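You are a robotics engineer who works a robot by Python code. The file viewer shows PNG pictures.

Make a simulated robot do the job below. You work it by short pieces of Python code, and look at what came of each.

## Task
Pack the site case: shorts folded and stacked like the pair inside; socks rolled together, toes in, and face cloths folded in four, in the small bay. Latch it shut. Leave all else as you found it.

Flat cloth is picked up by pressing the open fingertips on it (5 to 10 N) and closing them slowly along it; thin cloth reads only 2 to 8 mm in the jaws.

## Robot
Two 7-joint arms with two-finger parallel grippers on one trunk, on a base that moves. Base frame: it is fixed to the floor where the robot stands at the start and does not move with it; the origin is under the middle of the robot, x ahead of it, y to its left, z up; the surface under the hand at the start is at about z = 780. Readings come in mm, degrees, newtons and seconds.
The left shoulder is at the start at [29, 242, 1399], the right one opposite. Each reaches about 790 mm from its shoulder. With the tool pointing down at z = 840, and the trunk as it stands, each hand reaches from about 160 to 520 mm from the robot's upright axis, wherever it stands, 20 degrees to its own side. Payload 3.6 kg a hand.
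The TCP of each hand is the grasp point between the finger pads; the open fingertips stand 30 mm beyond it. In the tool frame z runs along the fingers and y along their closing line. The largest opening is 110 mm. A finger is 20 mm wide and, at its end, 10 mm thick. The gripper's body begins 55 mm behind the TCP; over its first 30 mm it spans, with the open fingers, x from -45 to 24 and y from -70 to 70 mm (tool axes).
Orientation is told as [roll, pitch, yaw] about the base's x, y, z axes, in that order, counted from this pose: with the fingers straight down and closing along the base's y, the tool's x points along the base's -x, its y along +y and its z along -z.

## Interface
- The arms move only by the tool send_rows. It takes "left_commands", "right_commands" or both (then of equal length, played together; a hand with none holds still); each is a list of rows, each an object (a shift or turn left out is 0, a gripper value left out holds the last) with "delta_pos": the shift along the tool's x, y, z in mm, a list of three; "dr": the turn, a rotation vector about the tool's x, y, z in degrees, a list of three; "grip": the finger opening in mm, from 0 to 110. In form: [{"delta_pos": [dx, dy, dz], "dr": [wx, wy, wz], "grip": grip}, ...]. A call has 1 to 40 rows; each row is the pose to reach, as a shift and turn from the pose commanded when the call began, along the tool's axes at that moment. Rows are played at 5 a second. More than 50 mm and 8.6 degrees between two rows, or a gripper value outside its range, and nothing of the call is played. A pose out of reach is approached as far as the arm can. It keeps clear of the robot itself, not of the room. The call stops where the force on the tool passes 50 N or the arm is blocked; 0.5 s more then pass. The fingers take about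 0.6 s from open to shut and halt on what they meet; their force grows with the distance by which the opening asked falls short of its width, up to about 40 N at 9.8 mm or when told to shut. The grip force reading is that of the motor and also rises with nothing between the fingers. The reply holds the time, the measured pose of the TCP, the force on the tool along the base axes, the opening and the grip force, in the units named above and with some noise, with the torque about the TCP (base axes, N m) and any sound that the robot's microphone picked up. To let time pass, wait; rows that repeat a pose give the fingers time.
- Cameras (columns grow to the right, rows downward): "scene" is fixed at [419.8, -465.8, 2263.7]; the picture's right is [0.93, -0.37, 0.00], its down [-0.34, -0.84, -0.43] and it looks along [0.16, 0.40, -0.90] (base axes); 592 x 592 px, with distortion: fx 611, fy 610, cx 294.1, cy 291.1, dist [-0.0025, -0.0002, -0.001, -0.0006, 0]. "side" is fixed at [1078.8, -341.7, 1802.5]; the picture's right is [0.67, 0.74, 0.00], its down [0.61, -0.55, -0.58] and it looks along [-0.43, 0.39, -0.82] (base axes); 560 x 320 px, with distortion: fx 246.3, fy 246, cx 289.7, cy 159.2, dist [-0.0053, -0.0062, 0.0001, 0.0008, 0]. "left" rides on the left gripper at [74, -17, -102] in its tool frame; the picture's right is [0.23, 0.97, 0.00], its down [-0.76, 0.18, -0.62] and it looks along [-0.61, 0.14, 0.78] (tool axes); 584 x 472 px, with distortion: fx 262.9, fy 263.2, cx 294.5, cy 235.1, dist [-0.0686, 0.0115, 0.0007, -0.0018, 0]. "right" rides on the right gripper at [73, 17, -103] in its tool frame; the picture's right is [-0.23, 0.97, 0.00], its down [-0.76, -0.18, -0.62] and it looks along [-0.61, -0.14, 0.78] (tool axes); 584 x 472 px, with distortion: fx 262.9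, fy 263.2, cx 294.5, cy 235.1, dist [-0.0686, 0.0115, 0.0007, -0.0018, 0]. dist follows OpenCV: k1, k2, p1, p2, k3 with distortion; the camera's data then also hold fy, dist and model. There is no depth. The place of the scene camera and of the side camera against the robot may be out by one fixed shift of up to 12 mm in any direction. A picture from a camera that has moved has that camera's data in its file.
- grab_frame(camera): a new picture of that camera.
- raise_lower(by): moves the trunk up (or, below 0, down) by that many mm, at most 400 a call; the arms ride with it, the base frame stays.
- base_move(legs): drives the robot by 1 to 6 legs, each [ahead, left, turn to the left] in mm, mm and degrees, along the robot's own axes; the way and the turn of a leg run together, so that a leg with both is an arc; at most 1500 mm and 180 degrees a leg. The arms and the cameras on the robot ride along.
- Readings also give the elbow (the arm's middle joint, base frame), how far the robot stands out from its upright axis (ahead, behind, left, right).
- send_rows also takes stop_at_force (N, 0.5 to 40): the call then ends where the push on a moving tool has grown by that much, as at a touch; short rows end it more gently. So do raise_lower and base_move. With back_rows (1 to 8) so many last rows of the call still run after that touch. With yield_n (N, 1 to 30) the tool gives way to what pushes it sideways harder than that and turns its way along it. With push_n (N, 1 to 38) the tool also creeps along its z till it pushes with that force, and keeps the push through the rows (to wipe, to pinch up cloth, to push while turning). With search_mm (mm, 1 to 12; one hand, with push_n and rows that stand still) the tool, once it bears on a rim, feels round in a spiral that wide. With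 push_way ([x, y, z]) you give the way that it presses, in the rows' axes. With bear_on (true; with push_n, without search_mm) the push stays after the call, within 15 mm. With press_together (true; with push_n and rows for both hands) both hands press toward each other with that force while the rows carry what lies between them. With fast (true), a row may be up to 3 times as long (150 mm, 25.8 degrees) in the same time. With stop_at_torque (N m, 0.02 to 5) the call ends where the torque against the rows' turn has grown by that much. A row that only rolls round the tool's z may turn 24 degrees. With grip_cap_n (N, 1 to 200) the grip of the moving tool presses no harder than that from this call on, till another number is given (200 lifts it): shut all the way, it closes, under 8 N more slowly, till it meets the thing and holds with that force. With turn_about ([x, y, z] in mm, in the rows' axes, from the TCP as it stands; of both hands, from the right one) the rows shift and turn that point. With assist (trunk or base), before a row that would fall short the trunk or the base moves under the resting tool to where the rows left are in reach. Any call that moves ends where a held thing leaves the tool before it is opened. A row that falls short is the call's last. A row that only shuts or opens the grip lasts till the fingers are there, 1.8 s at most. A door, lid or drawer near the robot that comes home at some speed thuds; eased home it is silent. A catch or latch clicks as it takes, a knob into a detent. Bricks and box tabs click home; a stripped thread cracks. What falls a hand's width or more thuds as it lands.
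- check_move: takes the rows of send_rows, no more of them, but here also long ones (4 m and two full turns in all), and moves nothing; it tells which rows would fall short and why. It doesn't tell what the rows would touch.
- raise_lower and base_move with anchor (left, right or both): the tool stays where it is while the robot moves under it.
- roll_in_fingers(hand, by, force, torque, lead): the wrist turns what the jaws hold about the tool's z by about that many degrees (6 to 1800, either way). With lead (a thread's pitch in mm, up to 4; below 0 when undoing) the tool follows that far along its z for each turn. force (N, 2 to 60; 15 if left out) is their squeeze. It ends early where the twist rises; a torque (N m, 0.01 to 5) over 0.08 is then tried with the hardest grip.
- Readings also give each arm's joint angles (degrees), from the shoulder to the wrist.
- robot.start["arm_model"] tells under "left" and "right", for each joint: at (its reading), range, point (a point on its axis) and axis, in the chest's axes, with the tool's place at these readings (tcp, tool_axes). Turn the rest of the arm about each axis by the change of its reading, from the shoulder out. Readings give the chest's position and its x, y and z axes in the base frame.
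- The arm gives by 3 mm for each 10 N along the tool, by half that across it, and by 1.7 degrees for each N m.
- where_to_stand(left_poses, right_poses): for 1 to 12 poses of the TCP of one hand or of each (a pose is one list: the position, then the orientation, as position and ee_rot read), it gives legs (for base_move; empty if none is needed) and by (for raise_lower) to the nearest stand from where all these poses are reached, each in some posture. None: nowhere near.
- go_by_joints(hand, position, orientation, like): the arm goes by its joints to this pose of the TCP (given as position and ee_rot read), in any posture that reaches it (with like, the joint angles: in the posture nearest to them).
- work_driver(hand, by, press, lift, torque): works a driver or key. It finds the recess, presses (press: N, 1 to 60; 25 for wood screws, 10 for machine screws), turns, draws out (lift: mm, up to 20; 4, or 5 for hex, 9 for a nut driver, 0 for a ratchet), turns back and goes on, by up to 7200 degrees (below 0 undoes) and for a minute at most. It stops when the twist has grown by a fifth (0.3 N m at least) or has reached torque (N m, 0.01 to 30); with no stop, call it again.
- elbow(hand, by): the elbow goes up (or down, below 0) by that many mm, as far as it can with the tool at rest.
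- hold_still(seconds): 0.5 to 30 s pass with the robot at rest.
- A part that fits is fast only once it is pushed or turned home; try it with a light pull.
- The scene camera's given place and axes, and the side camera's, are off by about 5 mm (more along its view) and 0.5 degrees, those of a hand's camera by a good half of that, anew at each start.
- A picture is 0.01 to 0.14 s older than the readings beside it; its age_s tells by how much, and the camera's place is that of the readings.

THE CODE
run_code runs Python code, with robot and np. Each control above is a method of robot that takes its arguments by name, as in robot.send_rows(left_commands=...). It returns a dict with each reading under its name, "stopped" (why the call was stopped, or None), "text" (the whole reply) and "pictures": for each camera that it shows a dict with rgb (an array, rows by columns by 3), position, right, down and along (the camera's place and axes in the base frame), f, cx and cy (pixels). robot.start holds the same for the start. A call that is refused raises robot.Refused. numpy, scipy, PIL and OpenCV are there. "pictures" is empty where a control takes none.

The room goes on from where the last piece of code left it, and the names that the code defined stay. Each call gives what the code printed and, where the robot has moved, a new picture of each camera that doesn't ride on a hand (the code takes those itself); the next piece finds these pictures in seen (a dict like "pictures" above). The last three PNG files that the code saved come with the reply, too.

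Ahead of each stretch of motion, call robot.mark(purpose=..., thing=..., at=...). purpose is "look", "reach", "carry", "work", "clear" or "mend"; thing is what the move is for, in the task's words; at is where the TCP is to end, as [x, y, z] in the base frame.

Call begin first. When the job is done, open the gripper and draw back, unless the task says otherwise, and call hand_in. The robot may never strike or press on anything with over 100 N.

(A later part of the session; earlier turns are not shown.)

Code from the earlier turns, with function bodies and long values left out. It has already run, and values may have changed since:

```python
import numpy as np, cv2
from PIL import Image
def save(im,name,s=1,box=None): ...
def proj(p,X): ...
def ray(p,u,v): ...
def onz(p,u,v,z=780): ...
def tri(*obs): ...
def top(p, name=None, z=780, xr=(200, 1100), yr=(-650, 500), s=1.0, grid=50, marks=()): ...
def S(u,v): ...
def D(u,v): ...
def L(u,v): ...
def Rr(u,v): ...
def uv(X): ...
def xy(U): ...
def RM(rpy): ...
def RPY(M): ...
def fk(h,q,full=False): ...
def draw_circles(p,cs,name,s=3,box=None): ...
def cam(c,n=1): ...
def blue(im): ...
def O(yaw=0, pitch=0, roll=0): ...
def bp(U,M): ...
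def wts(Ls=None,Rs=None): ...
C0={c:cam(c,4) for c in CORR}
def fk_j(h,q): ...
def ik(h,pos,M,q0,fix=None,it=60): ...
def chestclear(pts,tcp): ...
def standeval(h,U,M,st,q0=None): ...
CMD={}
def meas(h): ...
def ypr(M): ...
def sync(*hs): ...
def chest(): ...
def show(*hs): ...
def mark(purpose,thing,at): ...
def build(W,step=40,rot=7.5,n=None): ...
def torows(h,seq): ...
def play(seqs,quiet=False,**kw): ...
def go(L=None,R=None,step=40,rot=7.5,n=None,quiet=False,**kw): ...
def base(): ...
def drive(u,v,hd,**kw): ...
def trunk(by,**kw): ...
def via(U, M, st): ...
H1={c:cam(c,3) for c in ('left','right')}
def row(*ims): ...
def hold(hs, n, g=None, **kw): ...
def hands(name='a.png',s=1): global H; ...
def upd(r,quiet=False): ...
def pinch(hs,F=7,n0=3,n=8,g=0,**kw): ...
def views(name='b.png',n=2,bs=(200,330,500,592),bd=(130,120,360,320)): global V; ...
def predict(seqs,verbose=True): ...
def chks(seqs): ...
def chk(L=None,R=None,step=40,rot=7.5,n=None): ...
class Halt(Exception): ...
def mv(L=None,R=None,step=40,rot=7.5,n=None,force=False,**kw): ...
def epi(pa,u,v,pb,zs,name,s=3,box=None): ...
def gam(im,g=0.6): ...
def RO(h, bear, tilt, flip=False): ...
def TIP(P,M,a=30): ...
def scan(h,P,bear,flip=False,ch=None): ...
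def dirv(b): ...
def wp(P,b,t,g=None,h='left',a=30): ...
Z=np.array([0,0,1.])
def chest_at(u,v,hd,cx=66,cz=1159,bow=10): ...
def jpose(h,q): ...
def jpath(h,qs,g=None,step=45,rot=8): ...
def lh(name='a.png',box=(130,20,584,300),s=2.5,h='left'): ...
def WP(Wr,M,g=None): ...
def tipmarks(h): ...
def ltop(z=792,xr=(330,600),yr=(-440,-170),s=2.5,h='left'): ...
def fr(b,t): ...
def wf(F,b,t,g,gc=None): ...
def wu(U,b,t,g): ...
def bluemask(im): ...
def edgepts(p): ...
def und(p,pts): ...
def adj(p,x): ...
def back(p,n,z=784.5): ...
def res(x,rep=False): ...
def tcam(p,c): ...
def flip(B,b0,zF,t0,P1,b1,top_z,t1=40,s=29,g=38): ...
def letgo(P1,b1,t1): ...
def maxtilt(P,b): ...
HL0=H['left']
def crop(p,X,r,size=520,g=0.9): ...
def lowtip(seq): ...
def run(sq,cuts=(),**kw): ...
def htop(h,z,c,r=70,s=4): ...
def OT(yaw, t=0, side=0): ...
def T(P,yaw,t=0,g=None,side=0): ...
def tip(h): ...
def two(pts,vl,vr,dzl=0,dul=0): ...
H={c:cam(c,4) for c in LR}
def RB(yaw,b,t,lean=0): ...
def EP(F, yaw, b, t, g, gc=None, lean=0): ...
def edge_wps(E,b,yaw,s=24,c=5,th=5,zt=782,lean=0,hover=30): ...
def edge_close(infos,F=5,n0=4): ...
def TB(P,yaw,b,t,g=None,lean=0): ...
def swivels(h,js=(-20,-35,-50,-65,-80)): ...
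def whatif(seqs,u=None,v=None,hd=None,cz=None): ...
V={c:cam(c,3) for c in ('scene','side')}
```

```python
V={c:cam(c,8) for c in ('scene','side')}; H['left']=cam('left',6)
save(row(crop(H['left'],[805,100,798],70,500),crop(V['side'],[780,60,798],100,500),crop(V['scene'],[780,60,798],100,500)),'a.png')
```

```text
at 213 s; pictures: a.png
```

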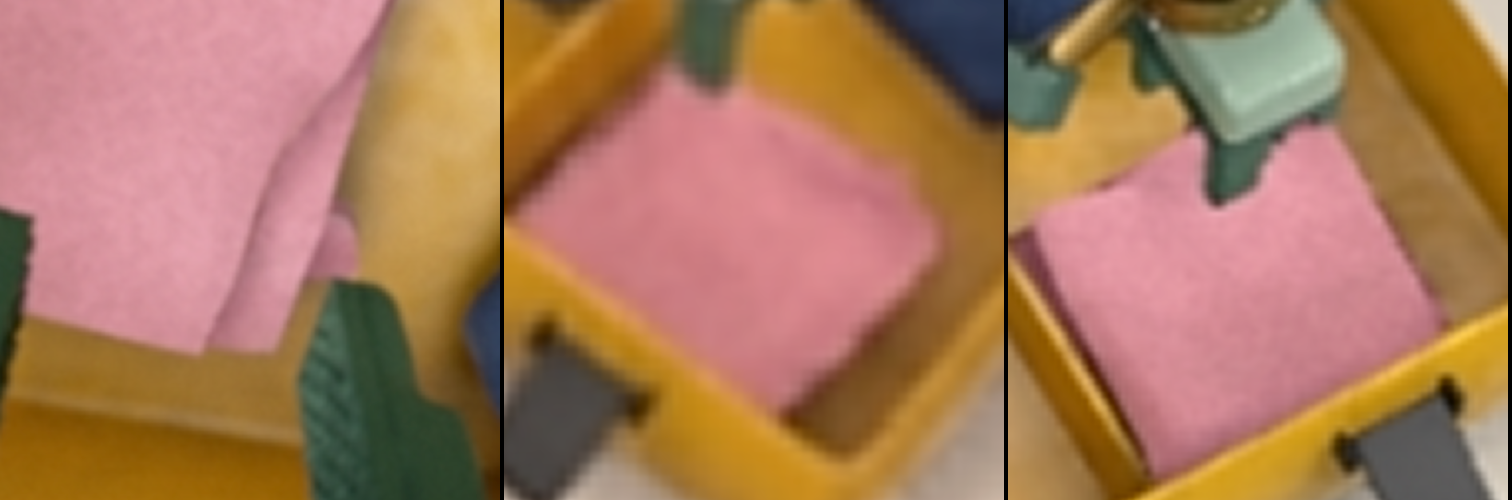

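```python
mark('mend','face cloths',[812,108,835])
w,info=edge_wps((826,96),-90,0,s=21,c=3,th=2,zt=799,lean=10,hover=25)
print(w[-1][1][:,2])
mv(w,step=[35,15])
lh('a.png',s=2,box=(60,0,584,300))
```

```text
[ 0.17364818 -0.06155048 -0.98288242]
  pred left 6 rows; elbow v 207.0 232.0 zmin 1059.0 q [76, 39, -70, 60, 96, -88, 54] err 0 []
   stops so far : 1
L [821.7  88.5 833.6] ypr [ 0. 10. -4.] F [ 0.  -0.5  1.1] gap 23.6 gf 0.2 elb [ 522.  205. 1060.] q [76, 38, -70, 60, 96, -88, 53]
at 214 s; pictures: scene, side, a.png
```

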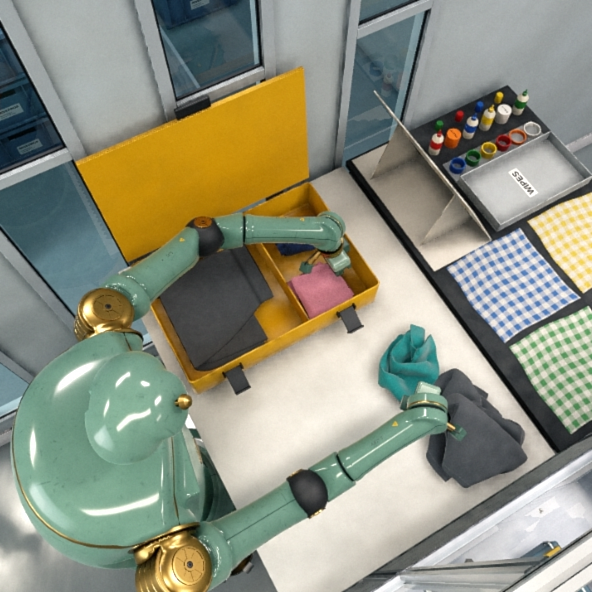

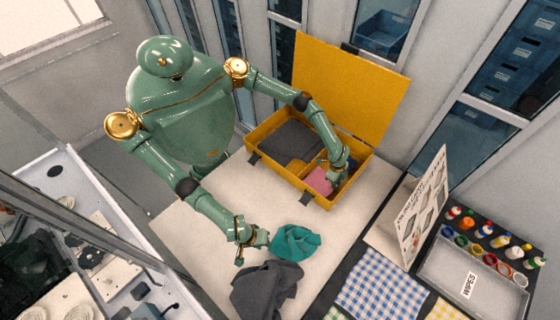

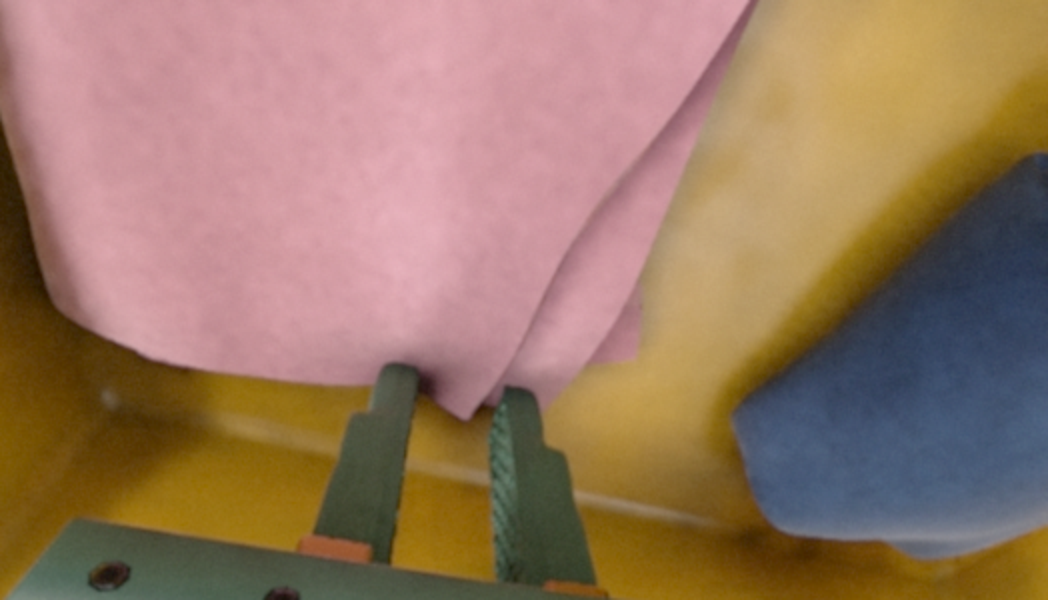

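```python
p,M=CMD['left']
mv([(p+[0,0,0],M,0)],n=[2])
lh('a.png',s=2,box=(60,0,584,300))
mv([(p+[-3,10,8],M,0),(p+[-4,19,4],M,0)],step=8)
mark('clear','face cloths',[760,60,930])
mv([(p+[-4,21,6],M,24),(p+[-6,24,35],M,30),T([790,85,900],0,10,40)],step=30,n=[2,0,0])
lh('b.png',s=2,box=(60,0,584,300))
save(top(H['left'],z=803,xr=(670,880),yr=(-40,200),s=3),'c.png')
```

```text
pred left 2 rows; elbow v 207.0 207.0 zmin 1060.0 q [76, 39, -71, 60, 96, -88, 53] err 0 []
   stops so far : 1
L [821.7  88.8 832.9] ypr [ 0. 10. -4.] F [-0.4 -0.   1. ] gap 3.0 gf 7.9 elb [ 522.  204. 1059.] q [76, 38, -70, 59, 96, -88, 53]
  pred left 4 rows; elbow v 212.0 220.0 zmin 1062.0 q [76, 41, -70, 62, 97, -88, 52] err 0 []
   stops so far : 1
L [817.4 107.2 836.8] ypr [ 0. 10. -4.] F [-0.4 -0.3 -0.3] gap 3.0 gf 8.0 elb [ 516.  218. 1061.] q [76, 41, -70, 61, 97, -88, 52]
  pred left 6 rows; elbow v 220.0 245.0 zmin 1062.0 q [84, 47, -72, 80, 105, -104, 72] err 0 []
   stops so far : 1
L [785.   85.  928.5] ypr [-0. 10.  0.] F [-0.2 -0.1 -0.4] gap 40.3 gf 0.0 elb [ 510.  244. 1100.] q [84, 47, -72, 81, 104, -105, 72]
at 223 s; pictures: scene, side, a.png, b.png, c.png
```

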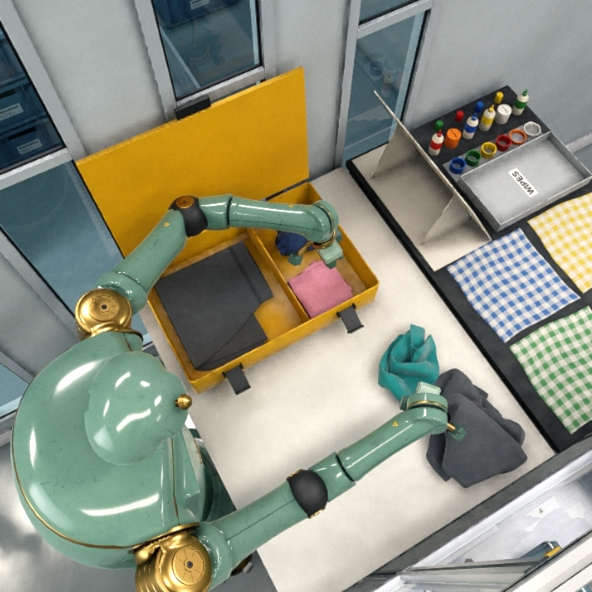

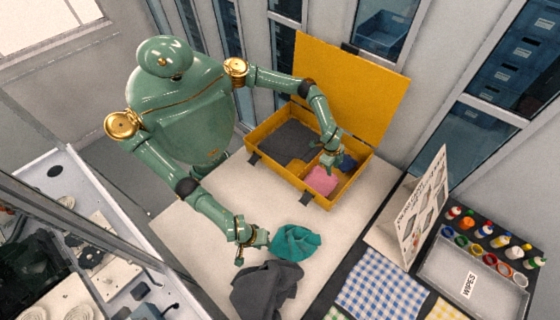

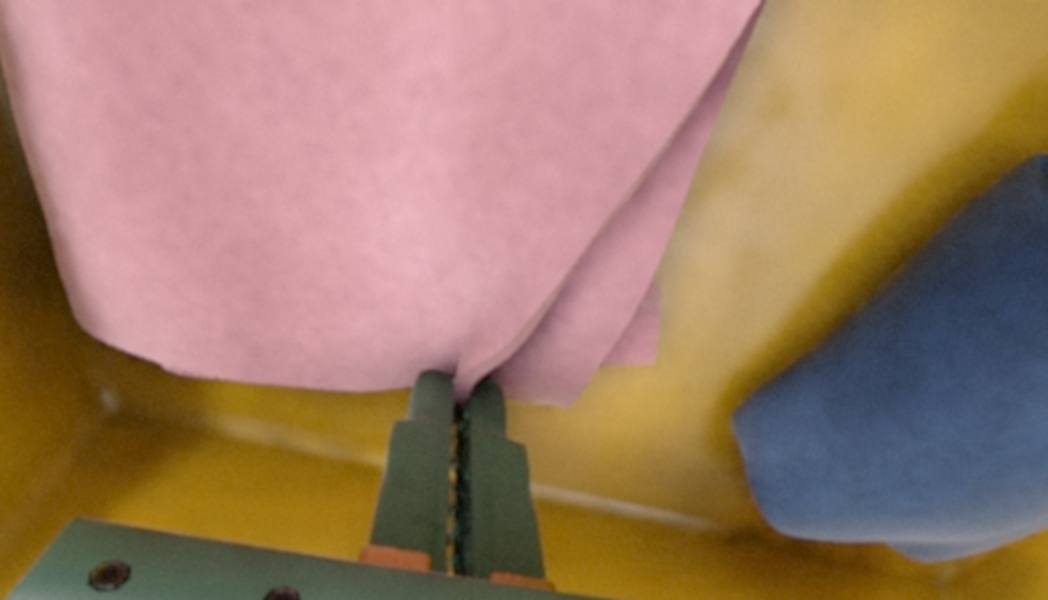

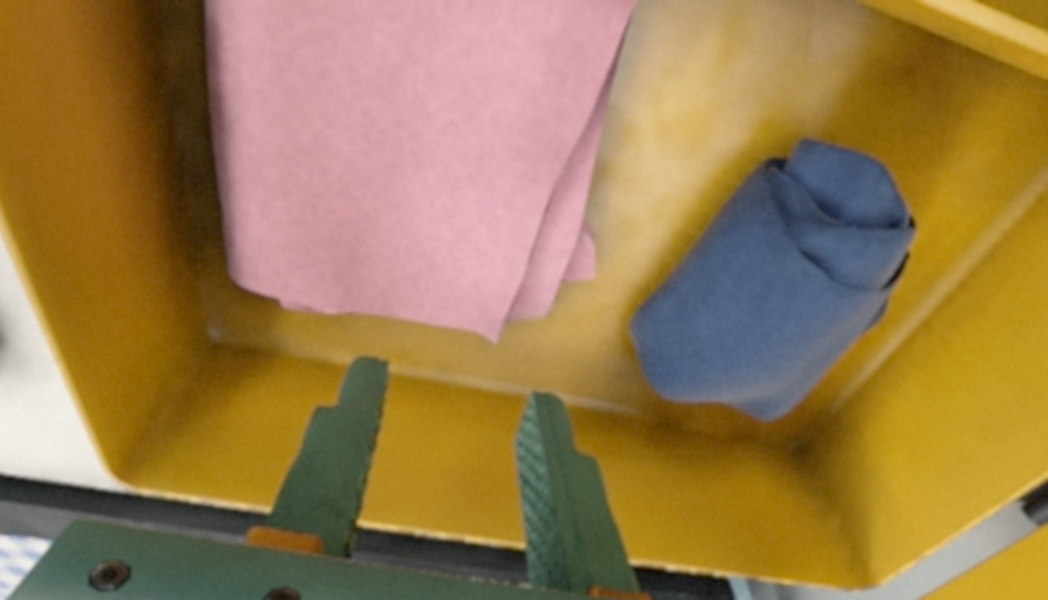

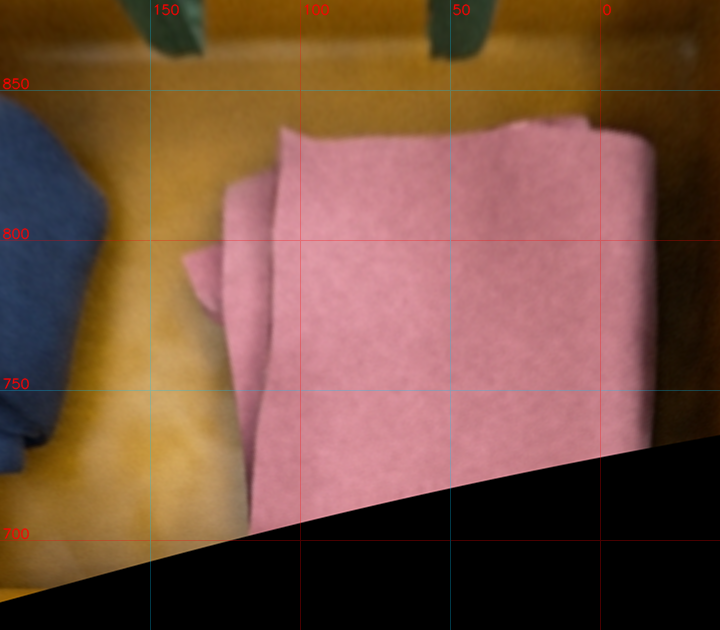

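```python
H['right']=cam('right',4)
save(row(htop('right',788,(810,-310),80,3.5),crop(H['right'],[830,-280,800],90,560)),'a.png')
print(tri((H['right'],909-588,149),(C0['scene'],410.2,410.8)))
```

```text
(array([ 788.61142482, -336.65985244,  796.94016592]), [array([ 1.1, -0.2]), array([ 0.1, -0.4])])
at 223 s; pictures: a.png
```

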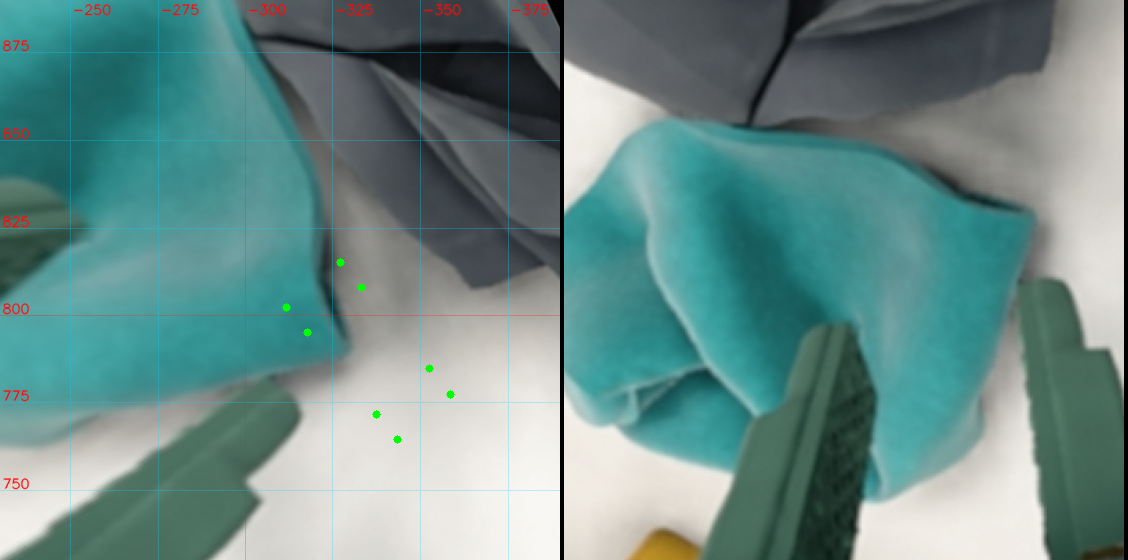

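```python
def cp(p,X,r,size,x,y):
    c=proj(p,X); w=r*p['f']/((np.array(X)-p['position'])@p['along'])
    return (p,c[0]-w+2*w*x/size-0.5,c[1]-w+2*w*y/size-0.5)
V={c:cam(c,8) for c in ('scene','side')}
Xc=[895,-185,820]
save(np.vstack([row(crop(V['scene'],Xc,80,500),crop(H1['right'],Xc,80,500),crop(V['side'],Xc,80,500)),row(crop(HL0,Xc,80,500),crop(H1['left'],Xc,80,500),crop(H['right'],Xc,80,500))]),'a.png')
```

```text
at 223 s; pictures: a.png
```

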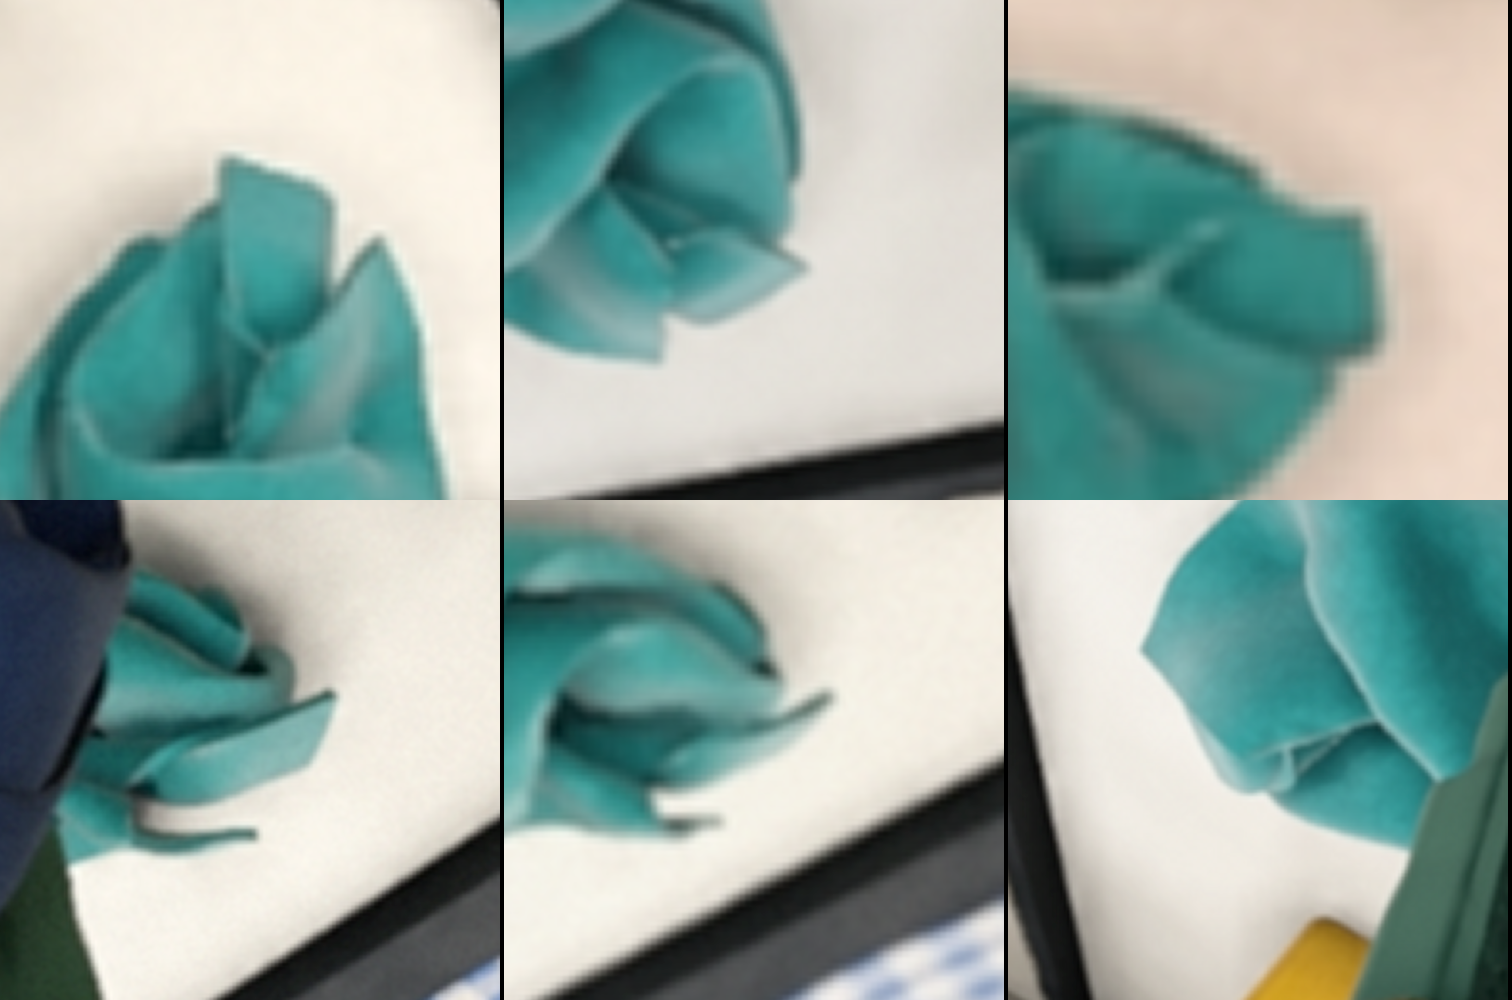

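```python
def q(p,x,y): return cp(p,Xc,80,500,x,y)
print('flap tip',tri(q(V['scene'],226,157),q(H1['right'],807-504,267),q(V['side'],1365-1008,212),q(HL0,335,693-500),q(H1['left'],832-504,695-500)))
print('flap low',tri(q(V['scene'],330,195),q(H1['right'],712-504,323),q(V['side'],1380-1008,352),q(HL0,308,768-500)))
print('flap root',tri(q(V['scene'],228,320),q(H1['right'],735-504,228),q(V['side'],1215-1008,228)))
print('tip2',tri(q(V['scene'],380,237),q(H1['right'],661-504,360),q(HL0,257,835-500),q(H1['left'],722-504,821-500),q(H['right'],1141-1008,650-500)))
```

```text
flap tip (array([ 910.9666276 , -152.19226984,  805.35720477]), [array([0.5, 1.1]), array([ 1.9, -2.7]), array([-0.3,  1.1]), array([3.3, 0.4]), array([1.2, 0.8])])
flap low (array([ 938.48230666, -177.43879551,  795.84915175]), [array([1. , 0.7]), array([ 0.4, -1.8]), array([ 0. , -0.2]), array([2. , 1.2])])
flap root (array([ 877.5000446 , -195.84926156,  823.96249254]), [array([ 0.2, -2.2]), array([ 1.2, -1.3]), array([-1.1,  1.2])])
tip2 (array([ 935.20176946, -202.67160878,  815.13027323]), [array([0.8, 1.2]), array([ 2.3, -1.9]), array([3.1, 1.6]), array([1.6, 2.3]), array([ 6.6, -2.8])])
at 223 s; pictures: none, as the robot has not moved
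```

```python
bT=-35; tT=-38; PT_=np.array([918,-174,800.]); MT=RB(bT-90,bT,tT); zT=MT[:,2]
wl=[T([800,20,950],-30,15,36),(TIP([850,-110,925],RB(-90,bT,-25)),RB(-90,bT,-25),34),(TIP(PT_-zT*50+Z*15,MT),MT,34),(TIP(PT_,MT),MT,34)]
wr=[T([760,-350,885],120,25,40),T([720,-380,900],105,35,50),T([690,-400,910],95,45,60),T([680,-400,915],90,50,60)]
sq=build({'left':wl,'right':wr},40)
for cz in (1160,1110,1080): whatif(sq,cz=cz)
```

```text
whatif left (np.float64(143.5492160337334), np.float64(-157.19778171494835), np.float64(-7.900000000000001), 1160) elbow v -11.0 246.0 zmin 1039.0 chest 98 q [79, -3, -60, 13, 79, -46, -97] err 0
  whatif right (np.float64(143.5492160337334), np.float64(-157.19778171494835), np.float64(-7.900000000000001), 1160) elbow v -390.0 -343.0 zmin 870.0 chest 2 q [23, -15, -1, 123, 140, 105, 44] err 0
  whatif left (np.float64(143.5492160337334), np.float64(-157.19778171494835), np.float64(-7.900000000000001), 1110) elbow v 63.0 258.0 zmin 985.0 chest 128 q [77, 11, -59, 49, 69, -62, -69] err 0
  whatif right (np.float64(143.5492160337334), np.float64(-157.19778171494835), np.float64(-7.900000000000001), 1110) elbow v -430.0 -381.0 zmin 823.0 chest 33 q [32, -8, -7, 130, 132, 124, 43] err 0
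  whatif left (np.float64(143.5492160337334), np.float64(-157.19778171494835), np.float64(-7.900000000000001), 1080) elbow v 76.0 263.0 zmin 951.0 chest 133 q [78, 13, -54, 58, 67, -71, -63] err 0
  whatif right (np.float64(143.5492160337334), np.float64(-157.19778171494835), np.float64(-7.900000000000001), 1080) elbow v -465.0 -415.0 zmin 802.0 chest 59 q [39, -2, -10, 134, 127, 137, 41] err 0
at 223 s; pictures: none, as the robot has not moved
```

```python
bT=-35; tT=-42; MT=RB(bT-90,bT,tT); zT=MT[:,2]
wl=[T([800,20,950],-30,15,36),(TIP([850,-100,925],RB(-90,bT,-28)),RB(-90,bT,-28),34),(TIP(PT_-zT*50+Z*12,MT),MT,34)]
wr=[T([765,-350,885],120,22,40),T([730,-385,905],105,30,50),T([700,-420,925],92,36,60)]
print(chk(wl+[(TIP(PT_,MT),MT,34)],wr+[wr[-1]]))
mark('reach','face cloths',TIP(PT_,MT))
mv(wl,wr)
lh('a.png',s=2,box=(60,0,584,300))
```

```text
pred left 22 rows; elbow v 29.0 240.0 zmin 1028.0 q [74, 5, -63, 30, 74, -43, -87] err 0 []
  pred right 22 rows; elbow v -411.0 -390.0 zmin 898.0 q [39, -5, -4, 112, 130, 133, 36] err 0 []
True
  pred left 20 rows; elbow v 106.0 240.0 zmin 1030.0 q [73, 19, -65, 59, 68, -56, -65] err 0 []
  pred right 20 rows; elbow v -405.0 -390.0 zmin 898.0 q [39, -5, -4, 112, 130, 133, 36] err 0 []
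   stops so far : 1
L [ 874.3 -143.8  869.4] ypr [-125.    0.   42.] F [-0.9  0.5 -0.8] gap 34.2 gf 0.0 elb [ 542.  107. 1033.] q [74, 19, -67, 59, 70, -55, -65]
R [ 681.9 -420.2  949.2] ypr [ 91.  -1. -36.] F [-0.6 -1.2  0. ] gap 61.2 gf 0.0 elb [ 367. -404.  897.] q [38, -5, -4, 112, 130, 133, 36]
at 228 s; pictures: scene, side, a.png
```

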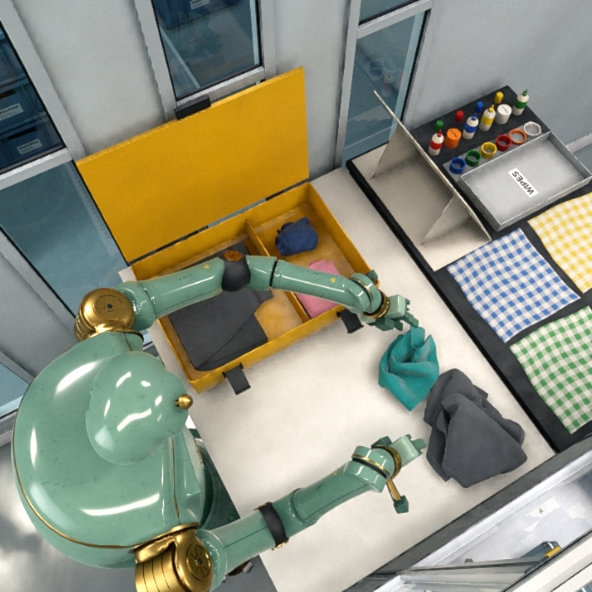

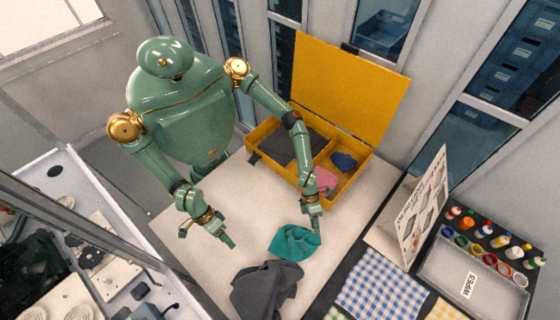

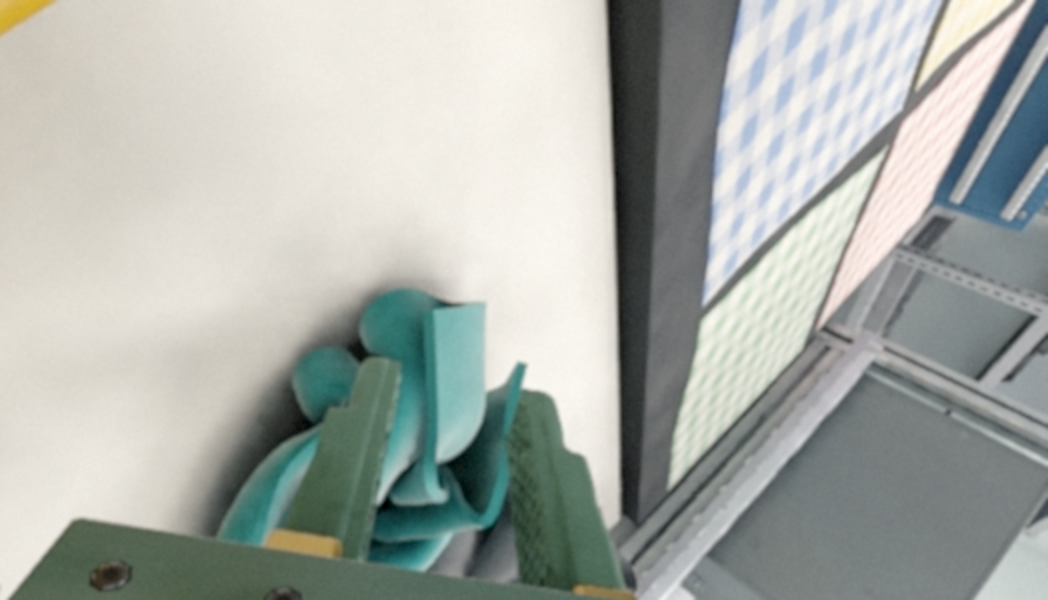

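```python
HL=H['left']
def hq(x,y): return (HL,60+x/2-0.25,y/2-0.25)
print('tip',tri(hq(433,308),q(V['scene'],226,157),q(V['side'],1365-1008,212),q(HL0,335,193)))
print('low',tri(hq(485,303),q(V['scene'],330,195),q(V['side'],1380-1008,352),q(HL0,308,268)))
print('root',tri(hq(428,480),q(V['scene'],228,320),q(V['side'],1215-1008,228)))
print('tip2',tri(hq(522,363),q(V['scene'],380,237),q(HL0,257,335)))
print('lobe',tri(hq(400,292),q(V['scene'],205,205),q(HL0,285,160)))
def overlay(p,poses,name,s=2,box=(60,0,584,300),g=0.65):
    im=np.array(Image.fromarray(gam(p['rgb'],g)).resize((p['rgb'].shape[1]*s,p['rgb'].shape[0]*s),Image.BICUBIC))
    for P,M,gp in poses:
        for sg,col in ((-1,(255,0,0)),(1,(255,255,0))):
            W=np.array([P+M@[x,sg*y,z] for x,y,z in [(-10,gp/2,30),(10,gp/2,30),(10,gp/2+10,30),(-10,gp/2+10,30),(-10,gp/2,30),(-10,gp/2,0),(10,gp/2,0),(10,gp/2,30)]])
            cv2.polylines(im,[((proj(p,W)+0.5)*s).astype(np.int32)],False,col,1,cv2.LINE_AA)
    im=im[box[1]*s:box[3]*s,box[0]*s:box[2]*s]
    if name: Image.fromarray(im).save(name)
    return im
overlay(HL,[(TIP(PT_,MT),MT,34)],'a.png',5,(170,100,380,290));
```

```text
tip (array([ 906.11285966, -153.07890156,  814.06549933]), [array([ 0.5, -6. ]), array([-0.3,  1. ]), array([-1.2, -0.2]), array([3.4, 2. ])])
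low (array([ 933.95175275, -179.13460348,  801.72185538]), [array([ 0.8, -7.5]), array([0.4, 1.2]), array([-1., -1.]), array([0.7, 2.4])])
root (array([ 872.47243717, -197.91884318,  833.78021564]), [array([ 4.1, -6.7]), array([-0.3, -2. ]), array([-2.3, -0.1])])
tip2 (array([ 928.48282234, -202.3199928 ,  821.75074168]), [array([ 0.3, -1.6]), array([-1. ,  1.4]), array([2.1, 1.8])])
lobe (array([ 899.93695878, -159.02008812,  792.63027478]), [array([-6. ,  1.2]), array([0.2, 1. ]), array([3.6, 2.3])])
at 228 s; pictures: a.png
```

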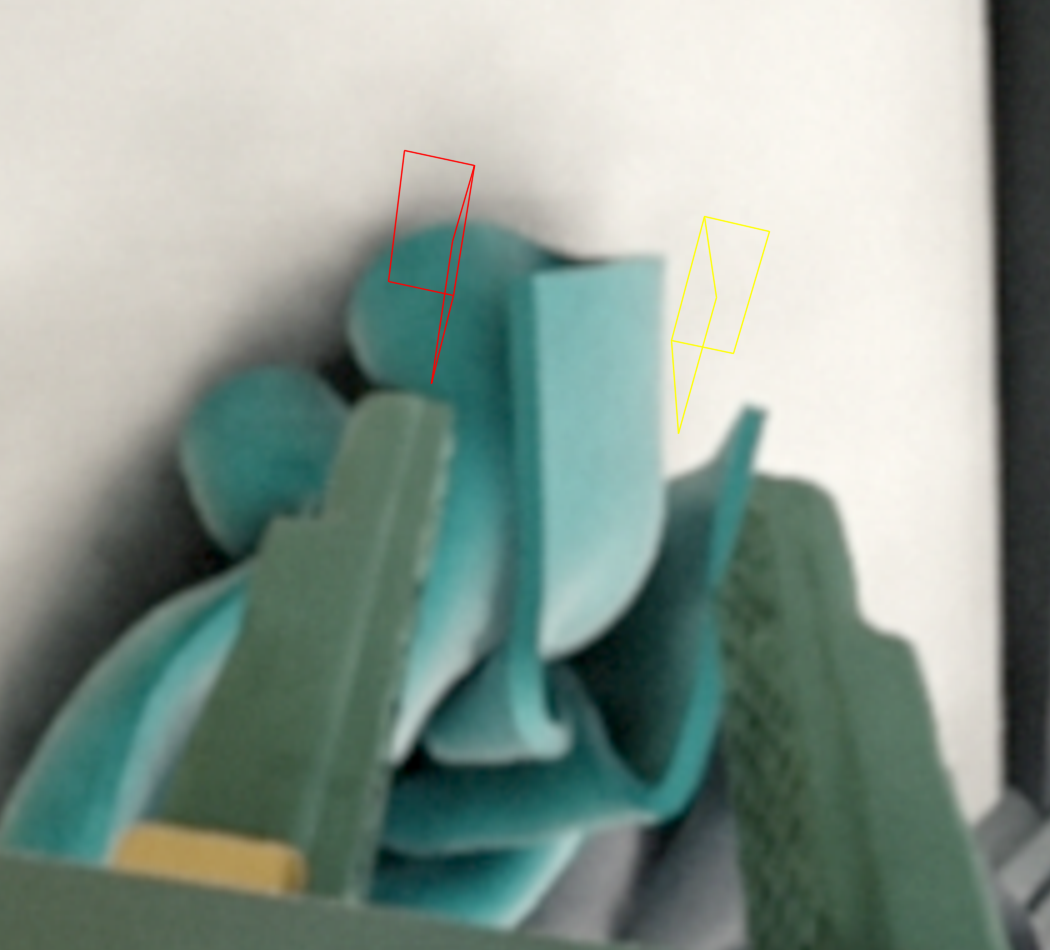

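```python
import inspect, time
show()
```

```text
L [ 874.3 -143.8  869.4] ypr [-125.    0.   42.] F [-0.9  0.5 -0.8] gap 34.2 gf 0.0 elb [ 542.  107. 1033.] q [74, 19, -67, 59, 70, -55, -65]
R [ 681.9 -420.2  949.2] ypr [ 91.  -1. -36.] F [-0.6 -1.2  0. ] gap 61.2 gf 0.0 elb [ 367. -404.  897.] q [38, -5, -4, 112, 130, 133, 36]
at 228 s; pictures: none, as the robot has not moved
```

```python
views('b.png')
hands('a.png')
PT_=np.array([910,-180,807.])
overlay(H['left'],[(TIP(PT_,MT),MT,34)],'c.png',s=2.5,box=(100,20,500,320))
print(MT, tip('left'))
```

```text
Traceback (most recent call last):
  File "code97", line 4, in <module>
    overlay(H['left'],[(TIP(PT_,MT),MT,34)],'c.png',s=2.5,box=(100,20,500,320))
    ~~~~~~~^^^^^^^^^^^^^^^^^^^^^^^^^^^^^^^^^^^^^^^^^^^^^^^^^^^^^^^^^^^^^^^^^^^^
  File "code95", line 10, in overlay
    im=np.array(Image.fromarray(gam(p['rgb'],g)).resize((p['rgb'].shape[1]*s,p['rgb'].shape[0]*s),Image.BICUBIC))
                ~~~~~~~~~~~~~~~~~~~~~~~~~~~~~~~~~~~~~~~^^^^^^^^^^^^^^^^^^^^^^^^^^^^^^^^^^^^^^^^^^^^^^^^^^^^^^^^^
TypeError: 'float' object cannot be interpreted as an integer
at 228 s; pictures: b.png, a.png
```

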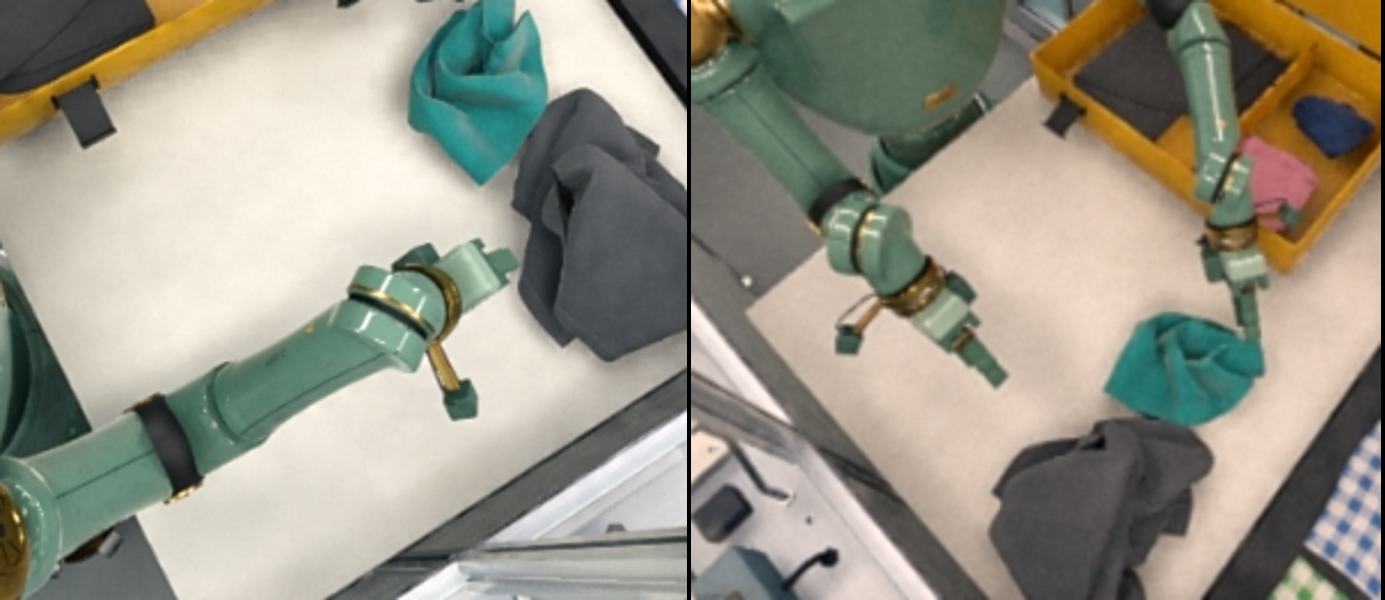

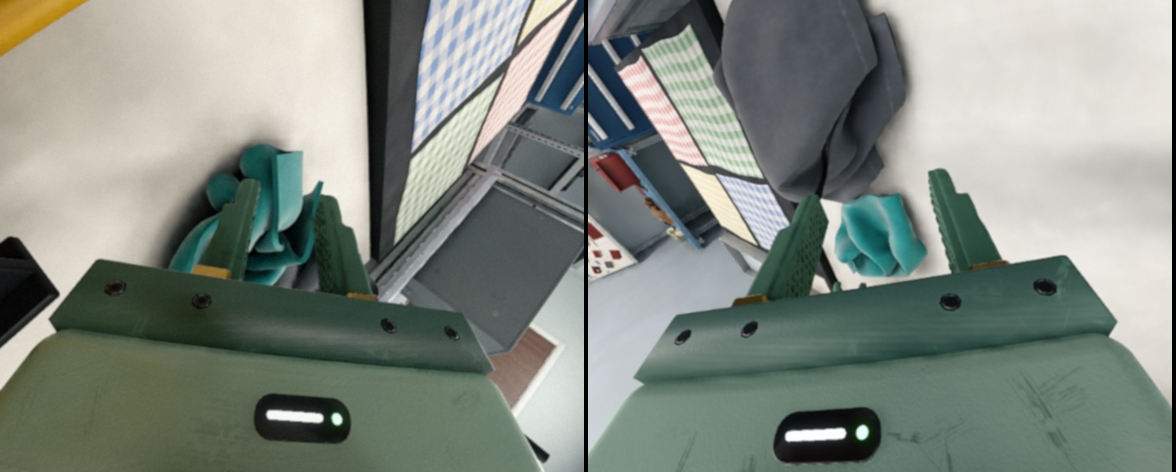

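```python
PT_=np.array([910,-180,807.])
overlay(H['left'],[(TIP(PT_,MT),MT,34)],'c.png',s=4,box=(160,90,400,300))
print(MT, tip('left'))
for X in [(906,-153,814),(934,-179,801),(873,-198,833),(900,-159,793),(929,-202,821)]:
    print(X, MT.T@(np.array(X)-PT_))
save(gam(H['left']['rgb']),'d.png',4,(160,90,400,300))
```

```text
[[ 5.73576436e-01  6.08748603e-01  5.48119704e-01]
 [ 8.19152044e-01 -4.26250361e-01 -3.83797549e-01]
 [ 8.93021098e-17  6.69130606e-01 -7.43144825e-01]] [ 890.58972367 -155.40780621  847.07068762]
(906, -153, 814) [ 19.82279945  -9.25983991 -17.75702641]
(934, -179, 801) [14.58498652 10.16893247 17.2299443 ]
(873, -198, 833) [-35.96706494   2.54620395 -32.69383864]
(900, -159, 793) [ 11.46642857 -24.40657209  -3.13691801]
(929, -202, 821) [-7.12339268 30.31155988  8.45379289]
at 228 s; pictures: c.png, d.png
```

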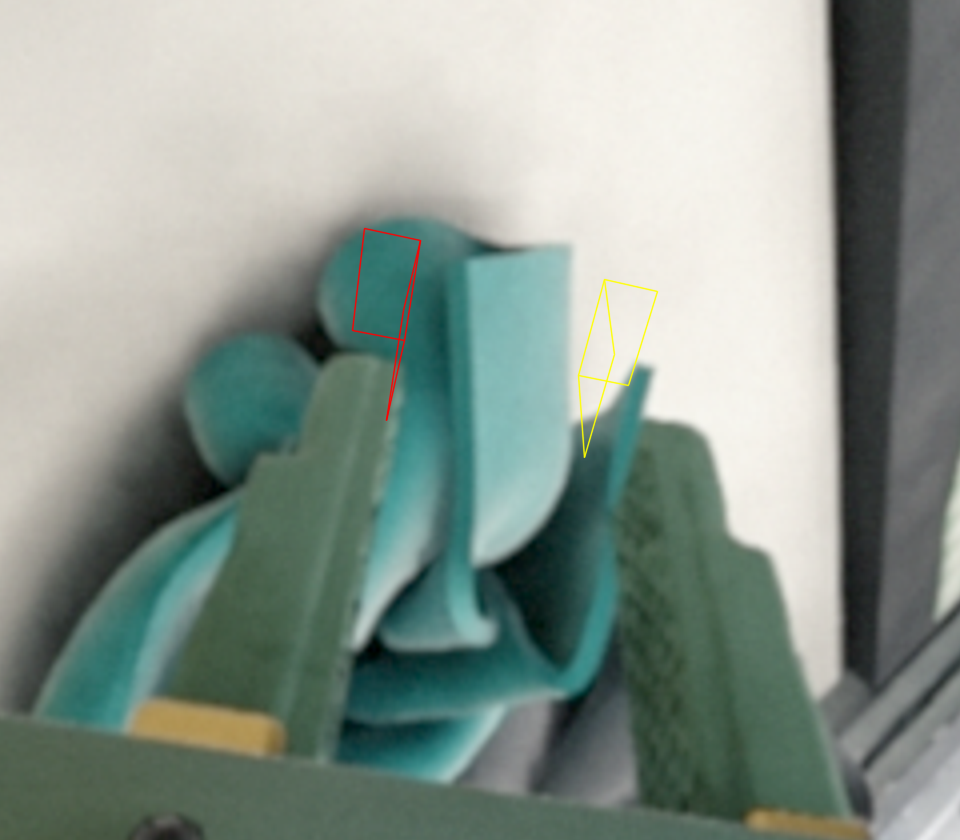

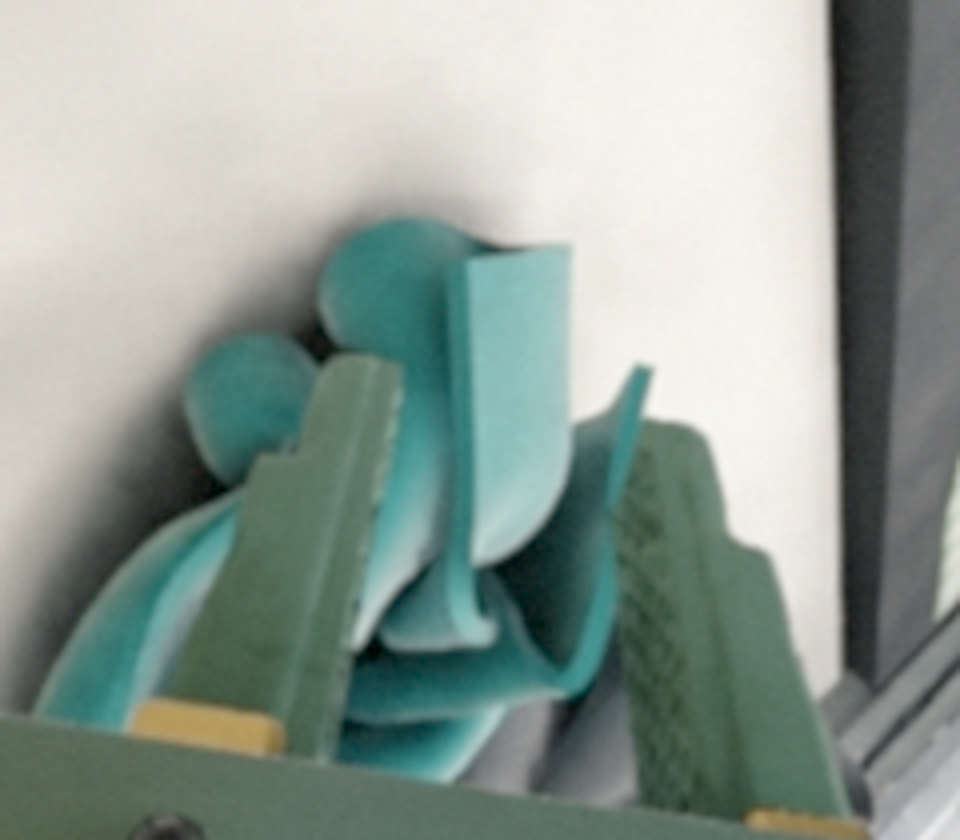

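```python
PT_=np.array([910,-180,807.])+3*MT[:,0]+2*MT[:,1]-2*MT[:,2]
print(PT_)
mark('reach','teal face cloth',TIP(PT_,MT))
mv(L=[(TIP(PT_-25*zT,MT),MT,34),(TIP(PT_,MT),MT,34)],step=16)
lh('a.png',box=(160,90,400,300),s=3)
```

```text
[ 911.84198711 -177.62744949  809.82455086]
  pred left 4 rows; elbow v 46.0 97.0 zmin 1029.0 q [74, 8, -66, 38, 72, -46, -79] err 0 []
   stops so far : 1
L [ 894.  -166.8  835.2] ypr [-125.    0.   42.] F [-2.8  2.8 10.4] gap 33.4 gf 0.1 elb [ 544.   48. 1032.] q [74, 8, -66, 38, 72, -46, -79]
at 229 s; pictures: scene, side, a.png
```

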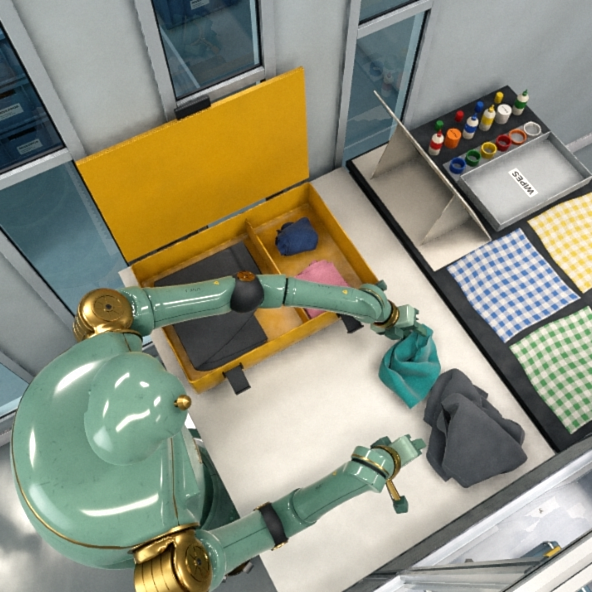

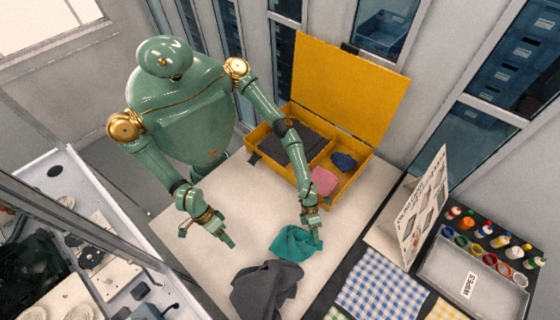

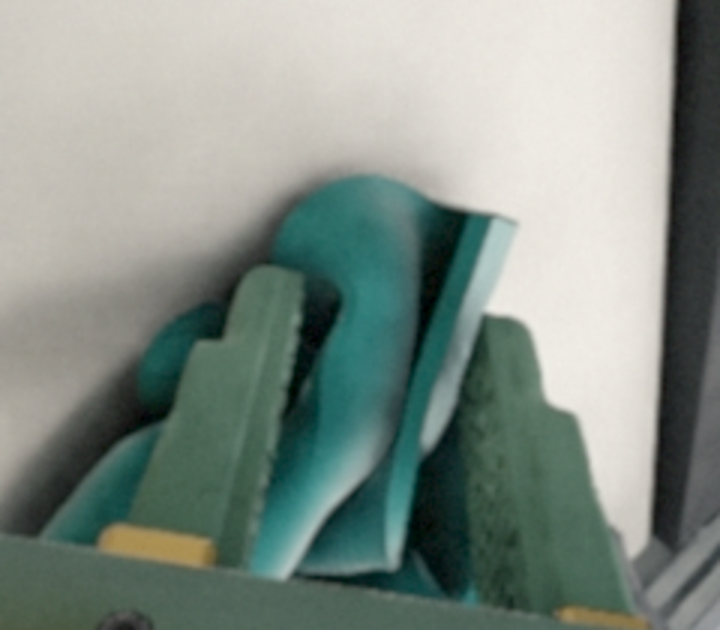

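```python
PT2=PT_-9*zT+4*MT[:,1]
mark('reach','teal face cloth',TIP(PT2,MT))
mv(L=[(TIP(PT2,MT),MT,34)],step=16)
lh('a.png',box=(160,90,400,300),s=3)
H['right']=cam('right')
V['scene']=cam('scene',2);V['side']=cam('side',2)
save(row(crop(V['scene'],PT2,80),crop(V['side'],PT2,80)),'b.png')
```

```text
pred left 1 rows; elbow v 54.0 54.0 zmin 1034.0 q [75, 9, -66, 41, 71, -47, -77] err 0 []
   stops so far : 1
L [ 893.  -165.5  839.3] ypr [-125.    0.   42.] F [-0.7  0.2  0.2] gap 33.8 gf 0.0 elb [ 545.   55. 1031.] q [74, 10, -66, 41, 71, -48, -76]
at 230 s; pictures: scene, side, a.png, b.png
```

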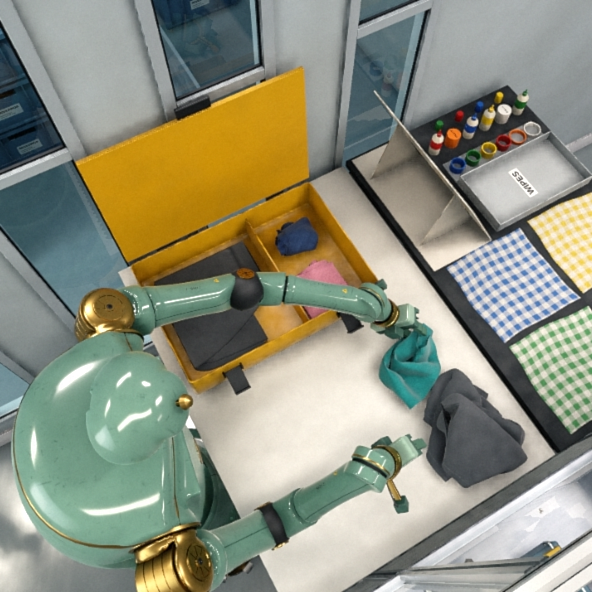

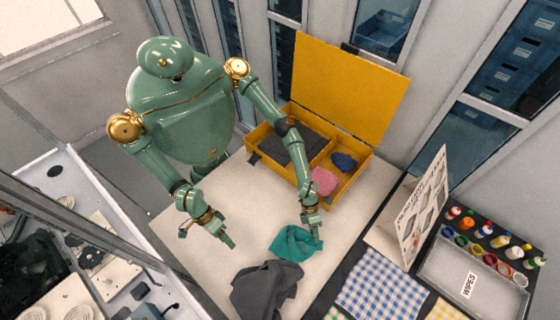

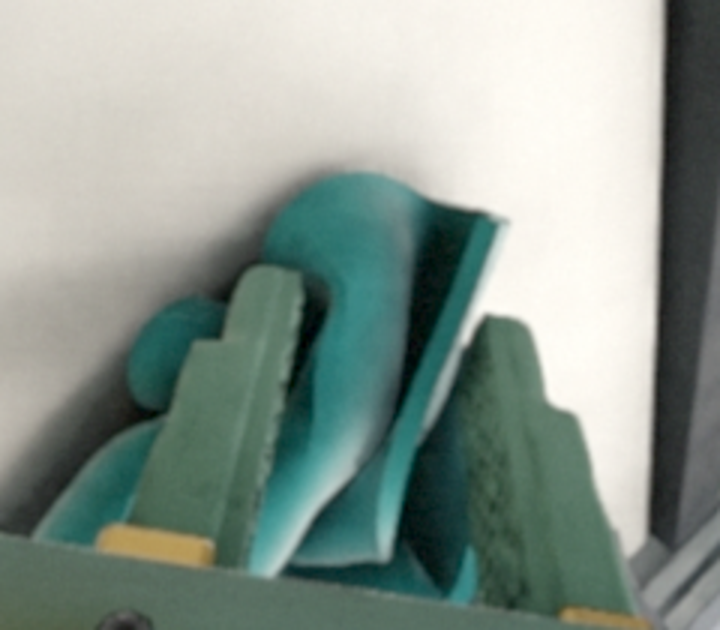

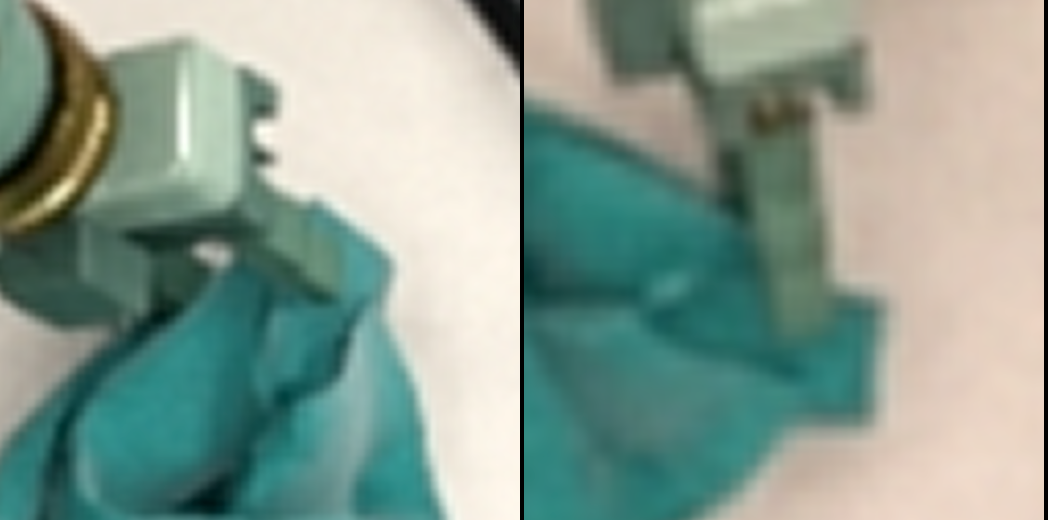

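```python
PT3=PT2-4*zT+5*MT[:,1]
mark('reach','teal face cloth',TIP(PT3,MT))
mv(L=[(TIP(PT3,MT),MT,26),(TIP(PT3,MT),MT,0)],n=[1,2])
lh('a.png',box=(160,90,400,300),s=3)
```

```text
pred left 3 rows; elbow v 58.0 58.0 zmin 1034.0 q [75, 10, -66, 43, 71, -49, -75] err 0 []
   stops so far : 1
L [ 893.7 -165.7  846. ] ypr [-125.    0.   42.] F [-0.8  0.5 -1.1] gap 6.8 gf 13.4 elb [ 546.   57. 1034.] q [75, 10, -66, 42, 71, -49, -75]
at 236 s; pictures: scene, side, a.png
```

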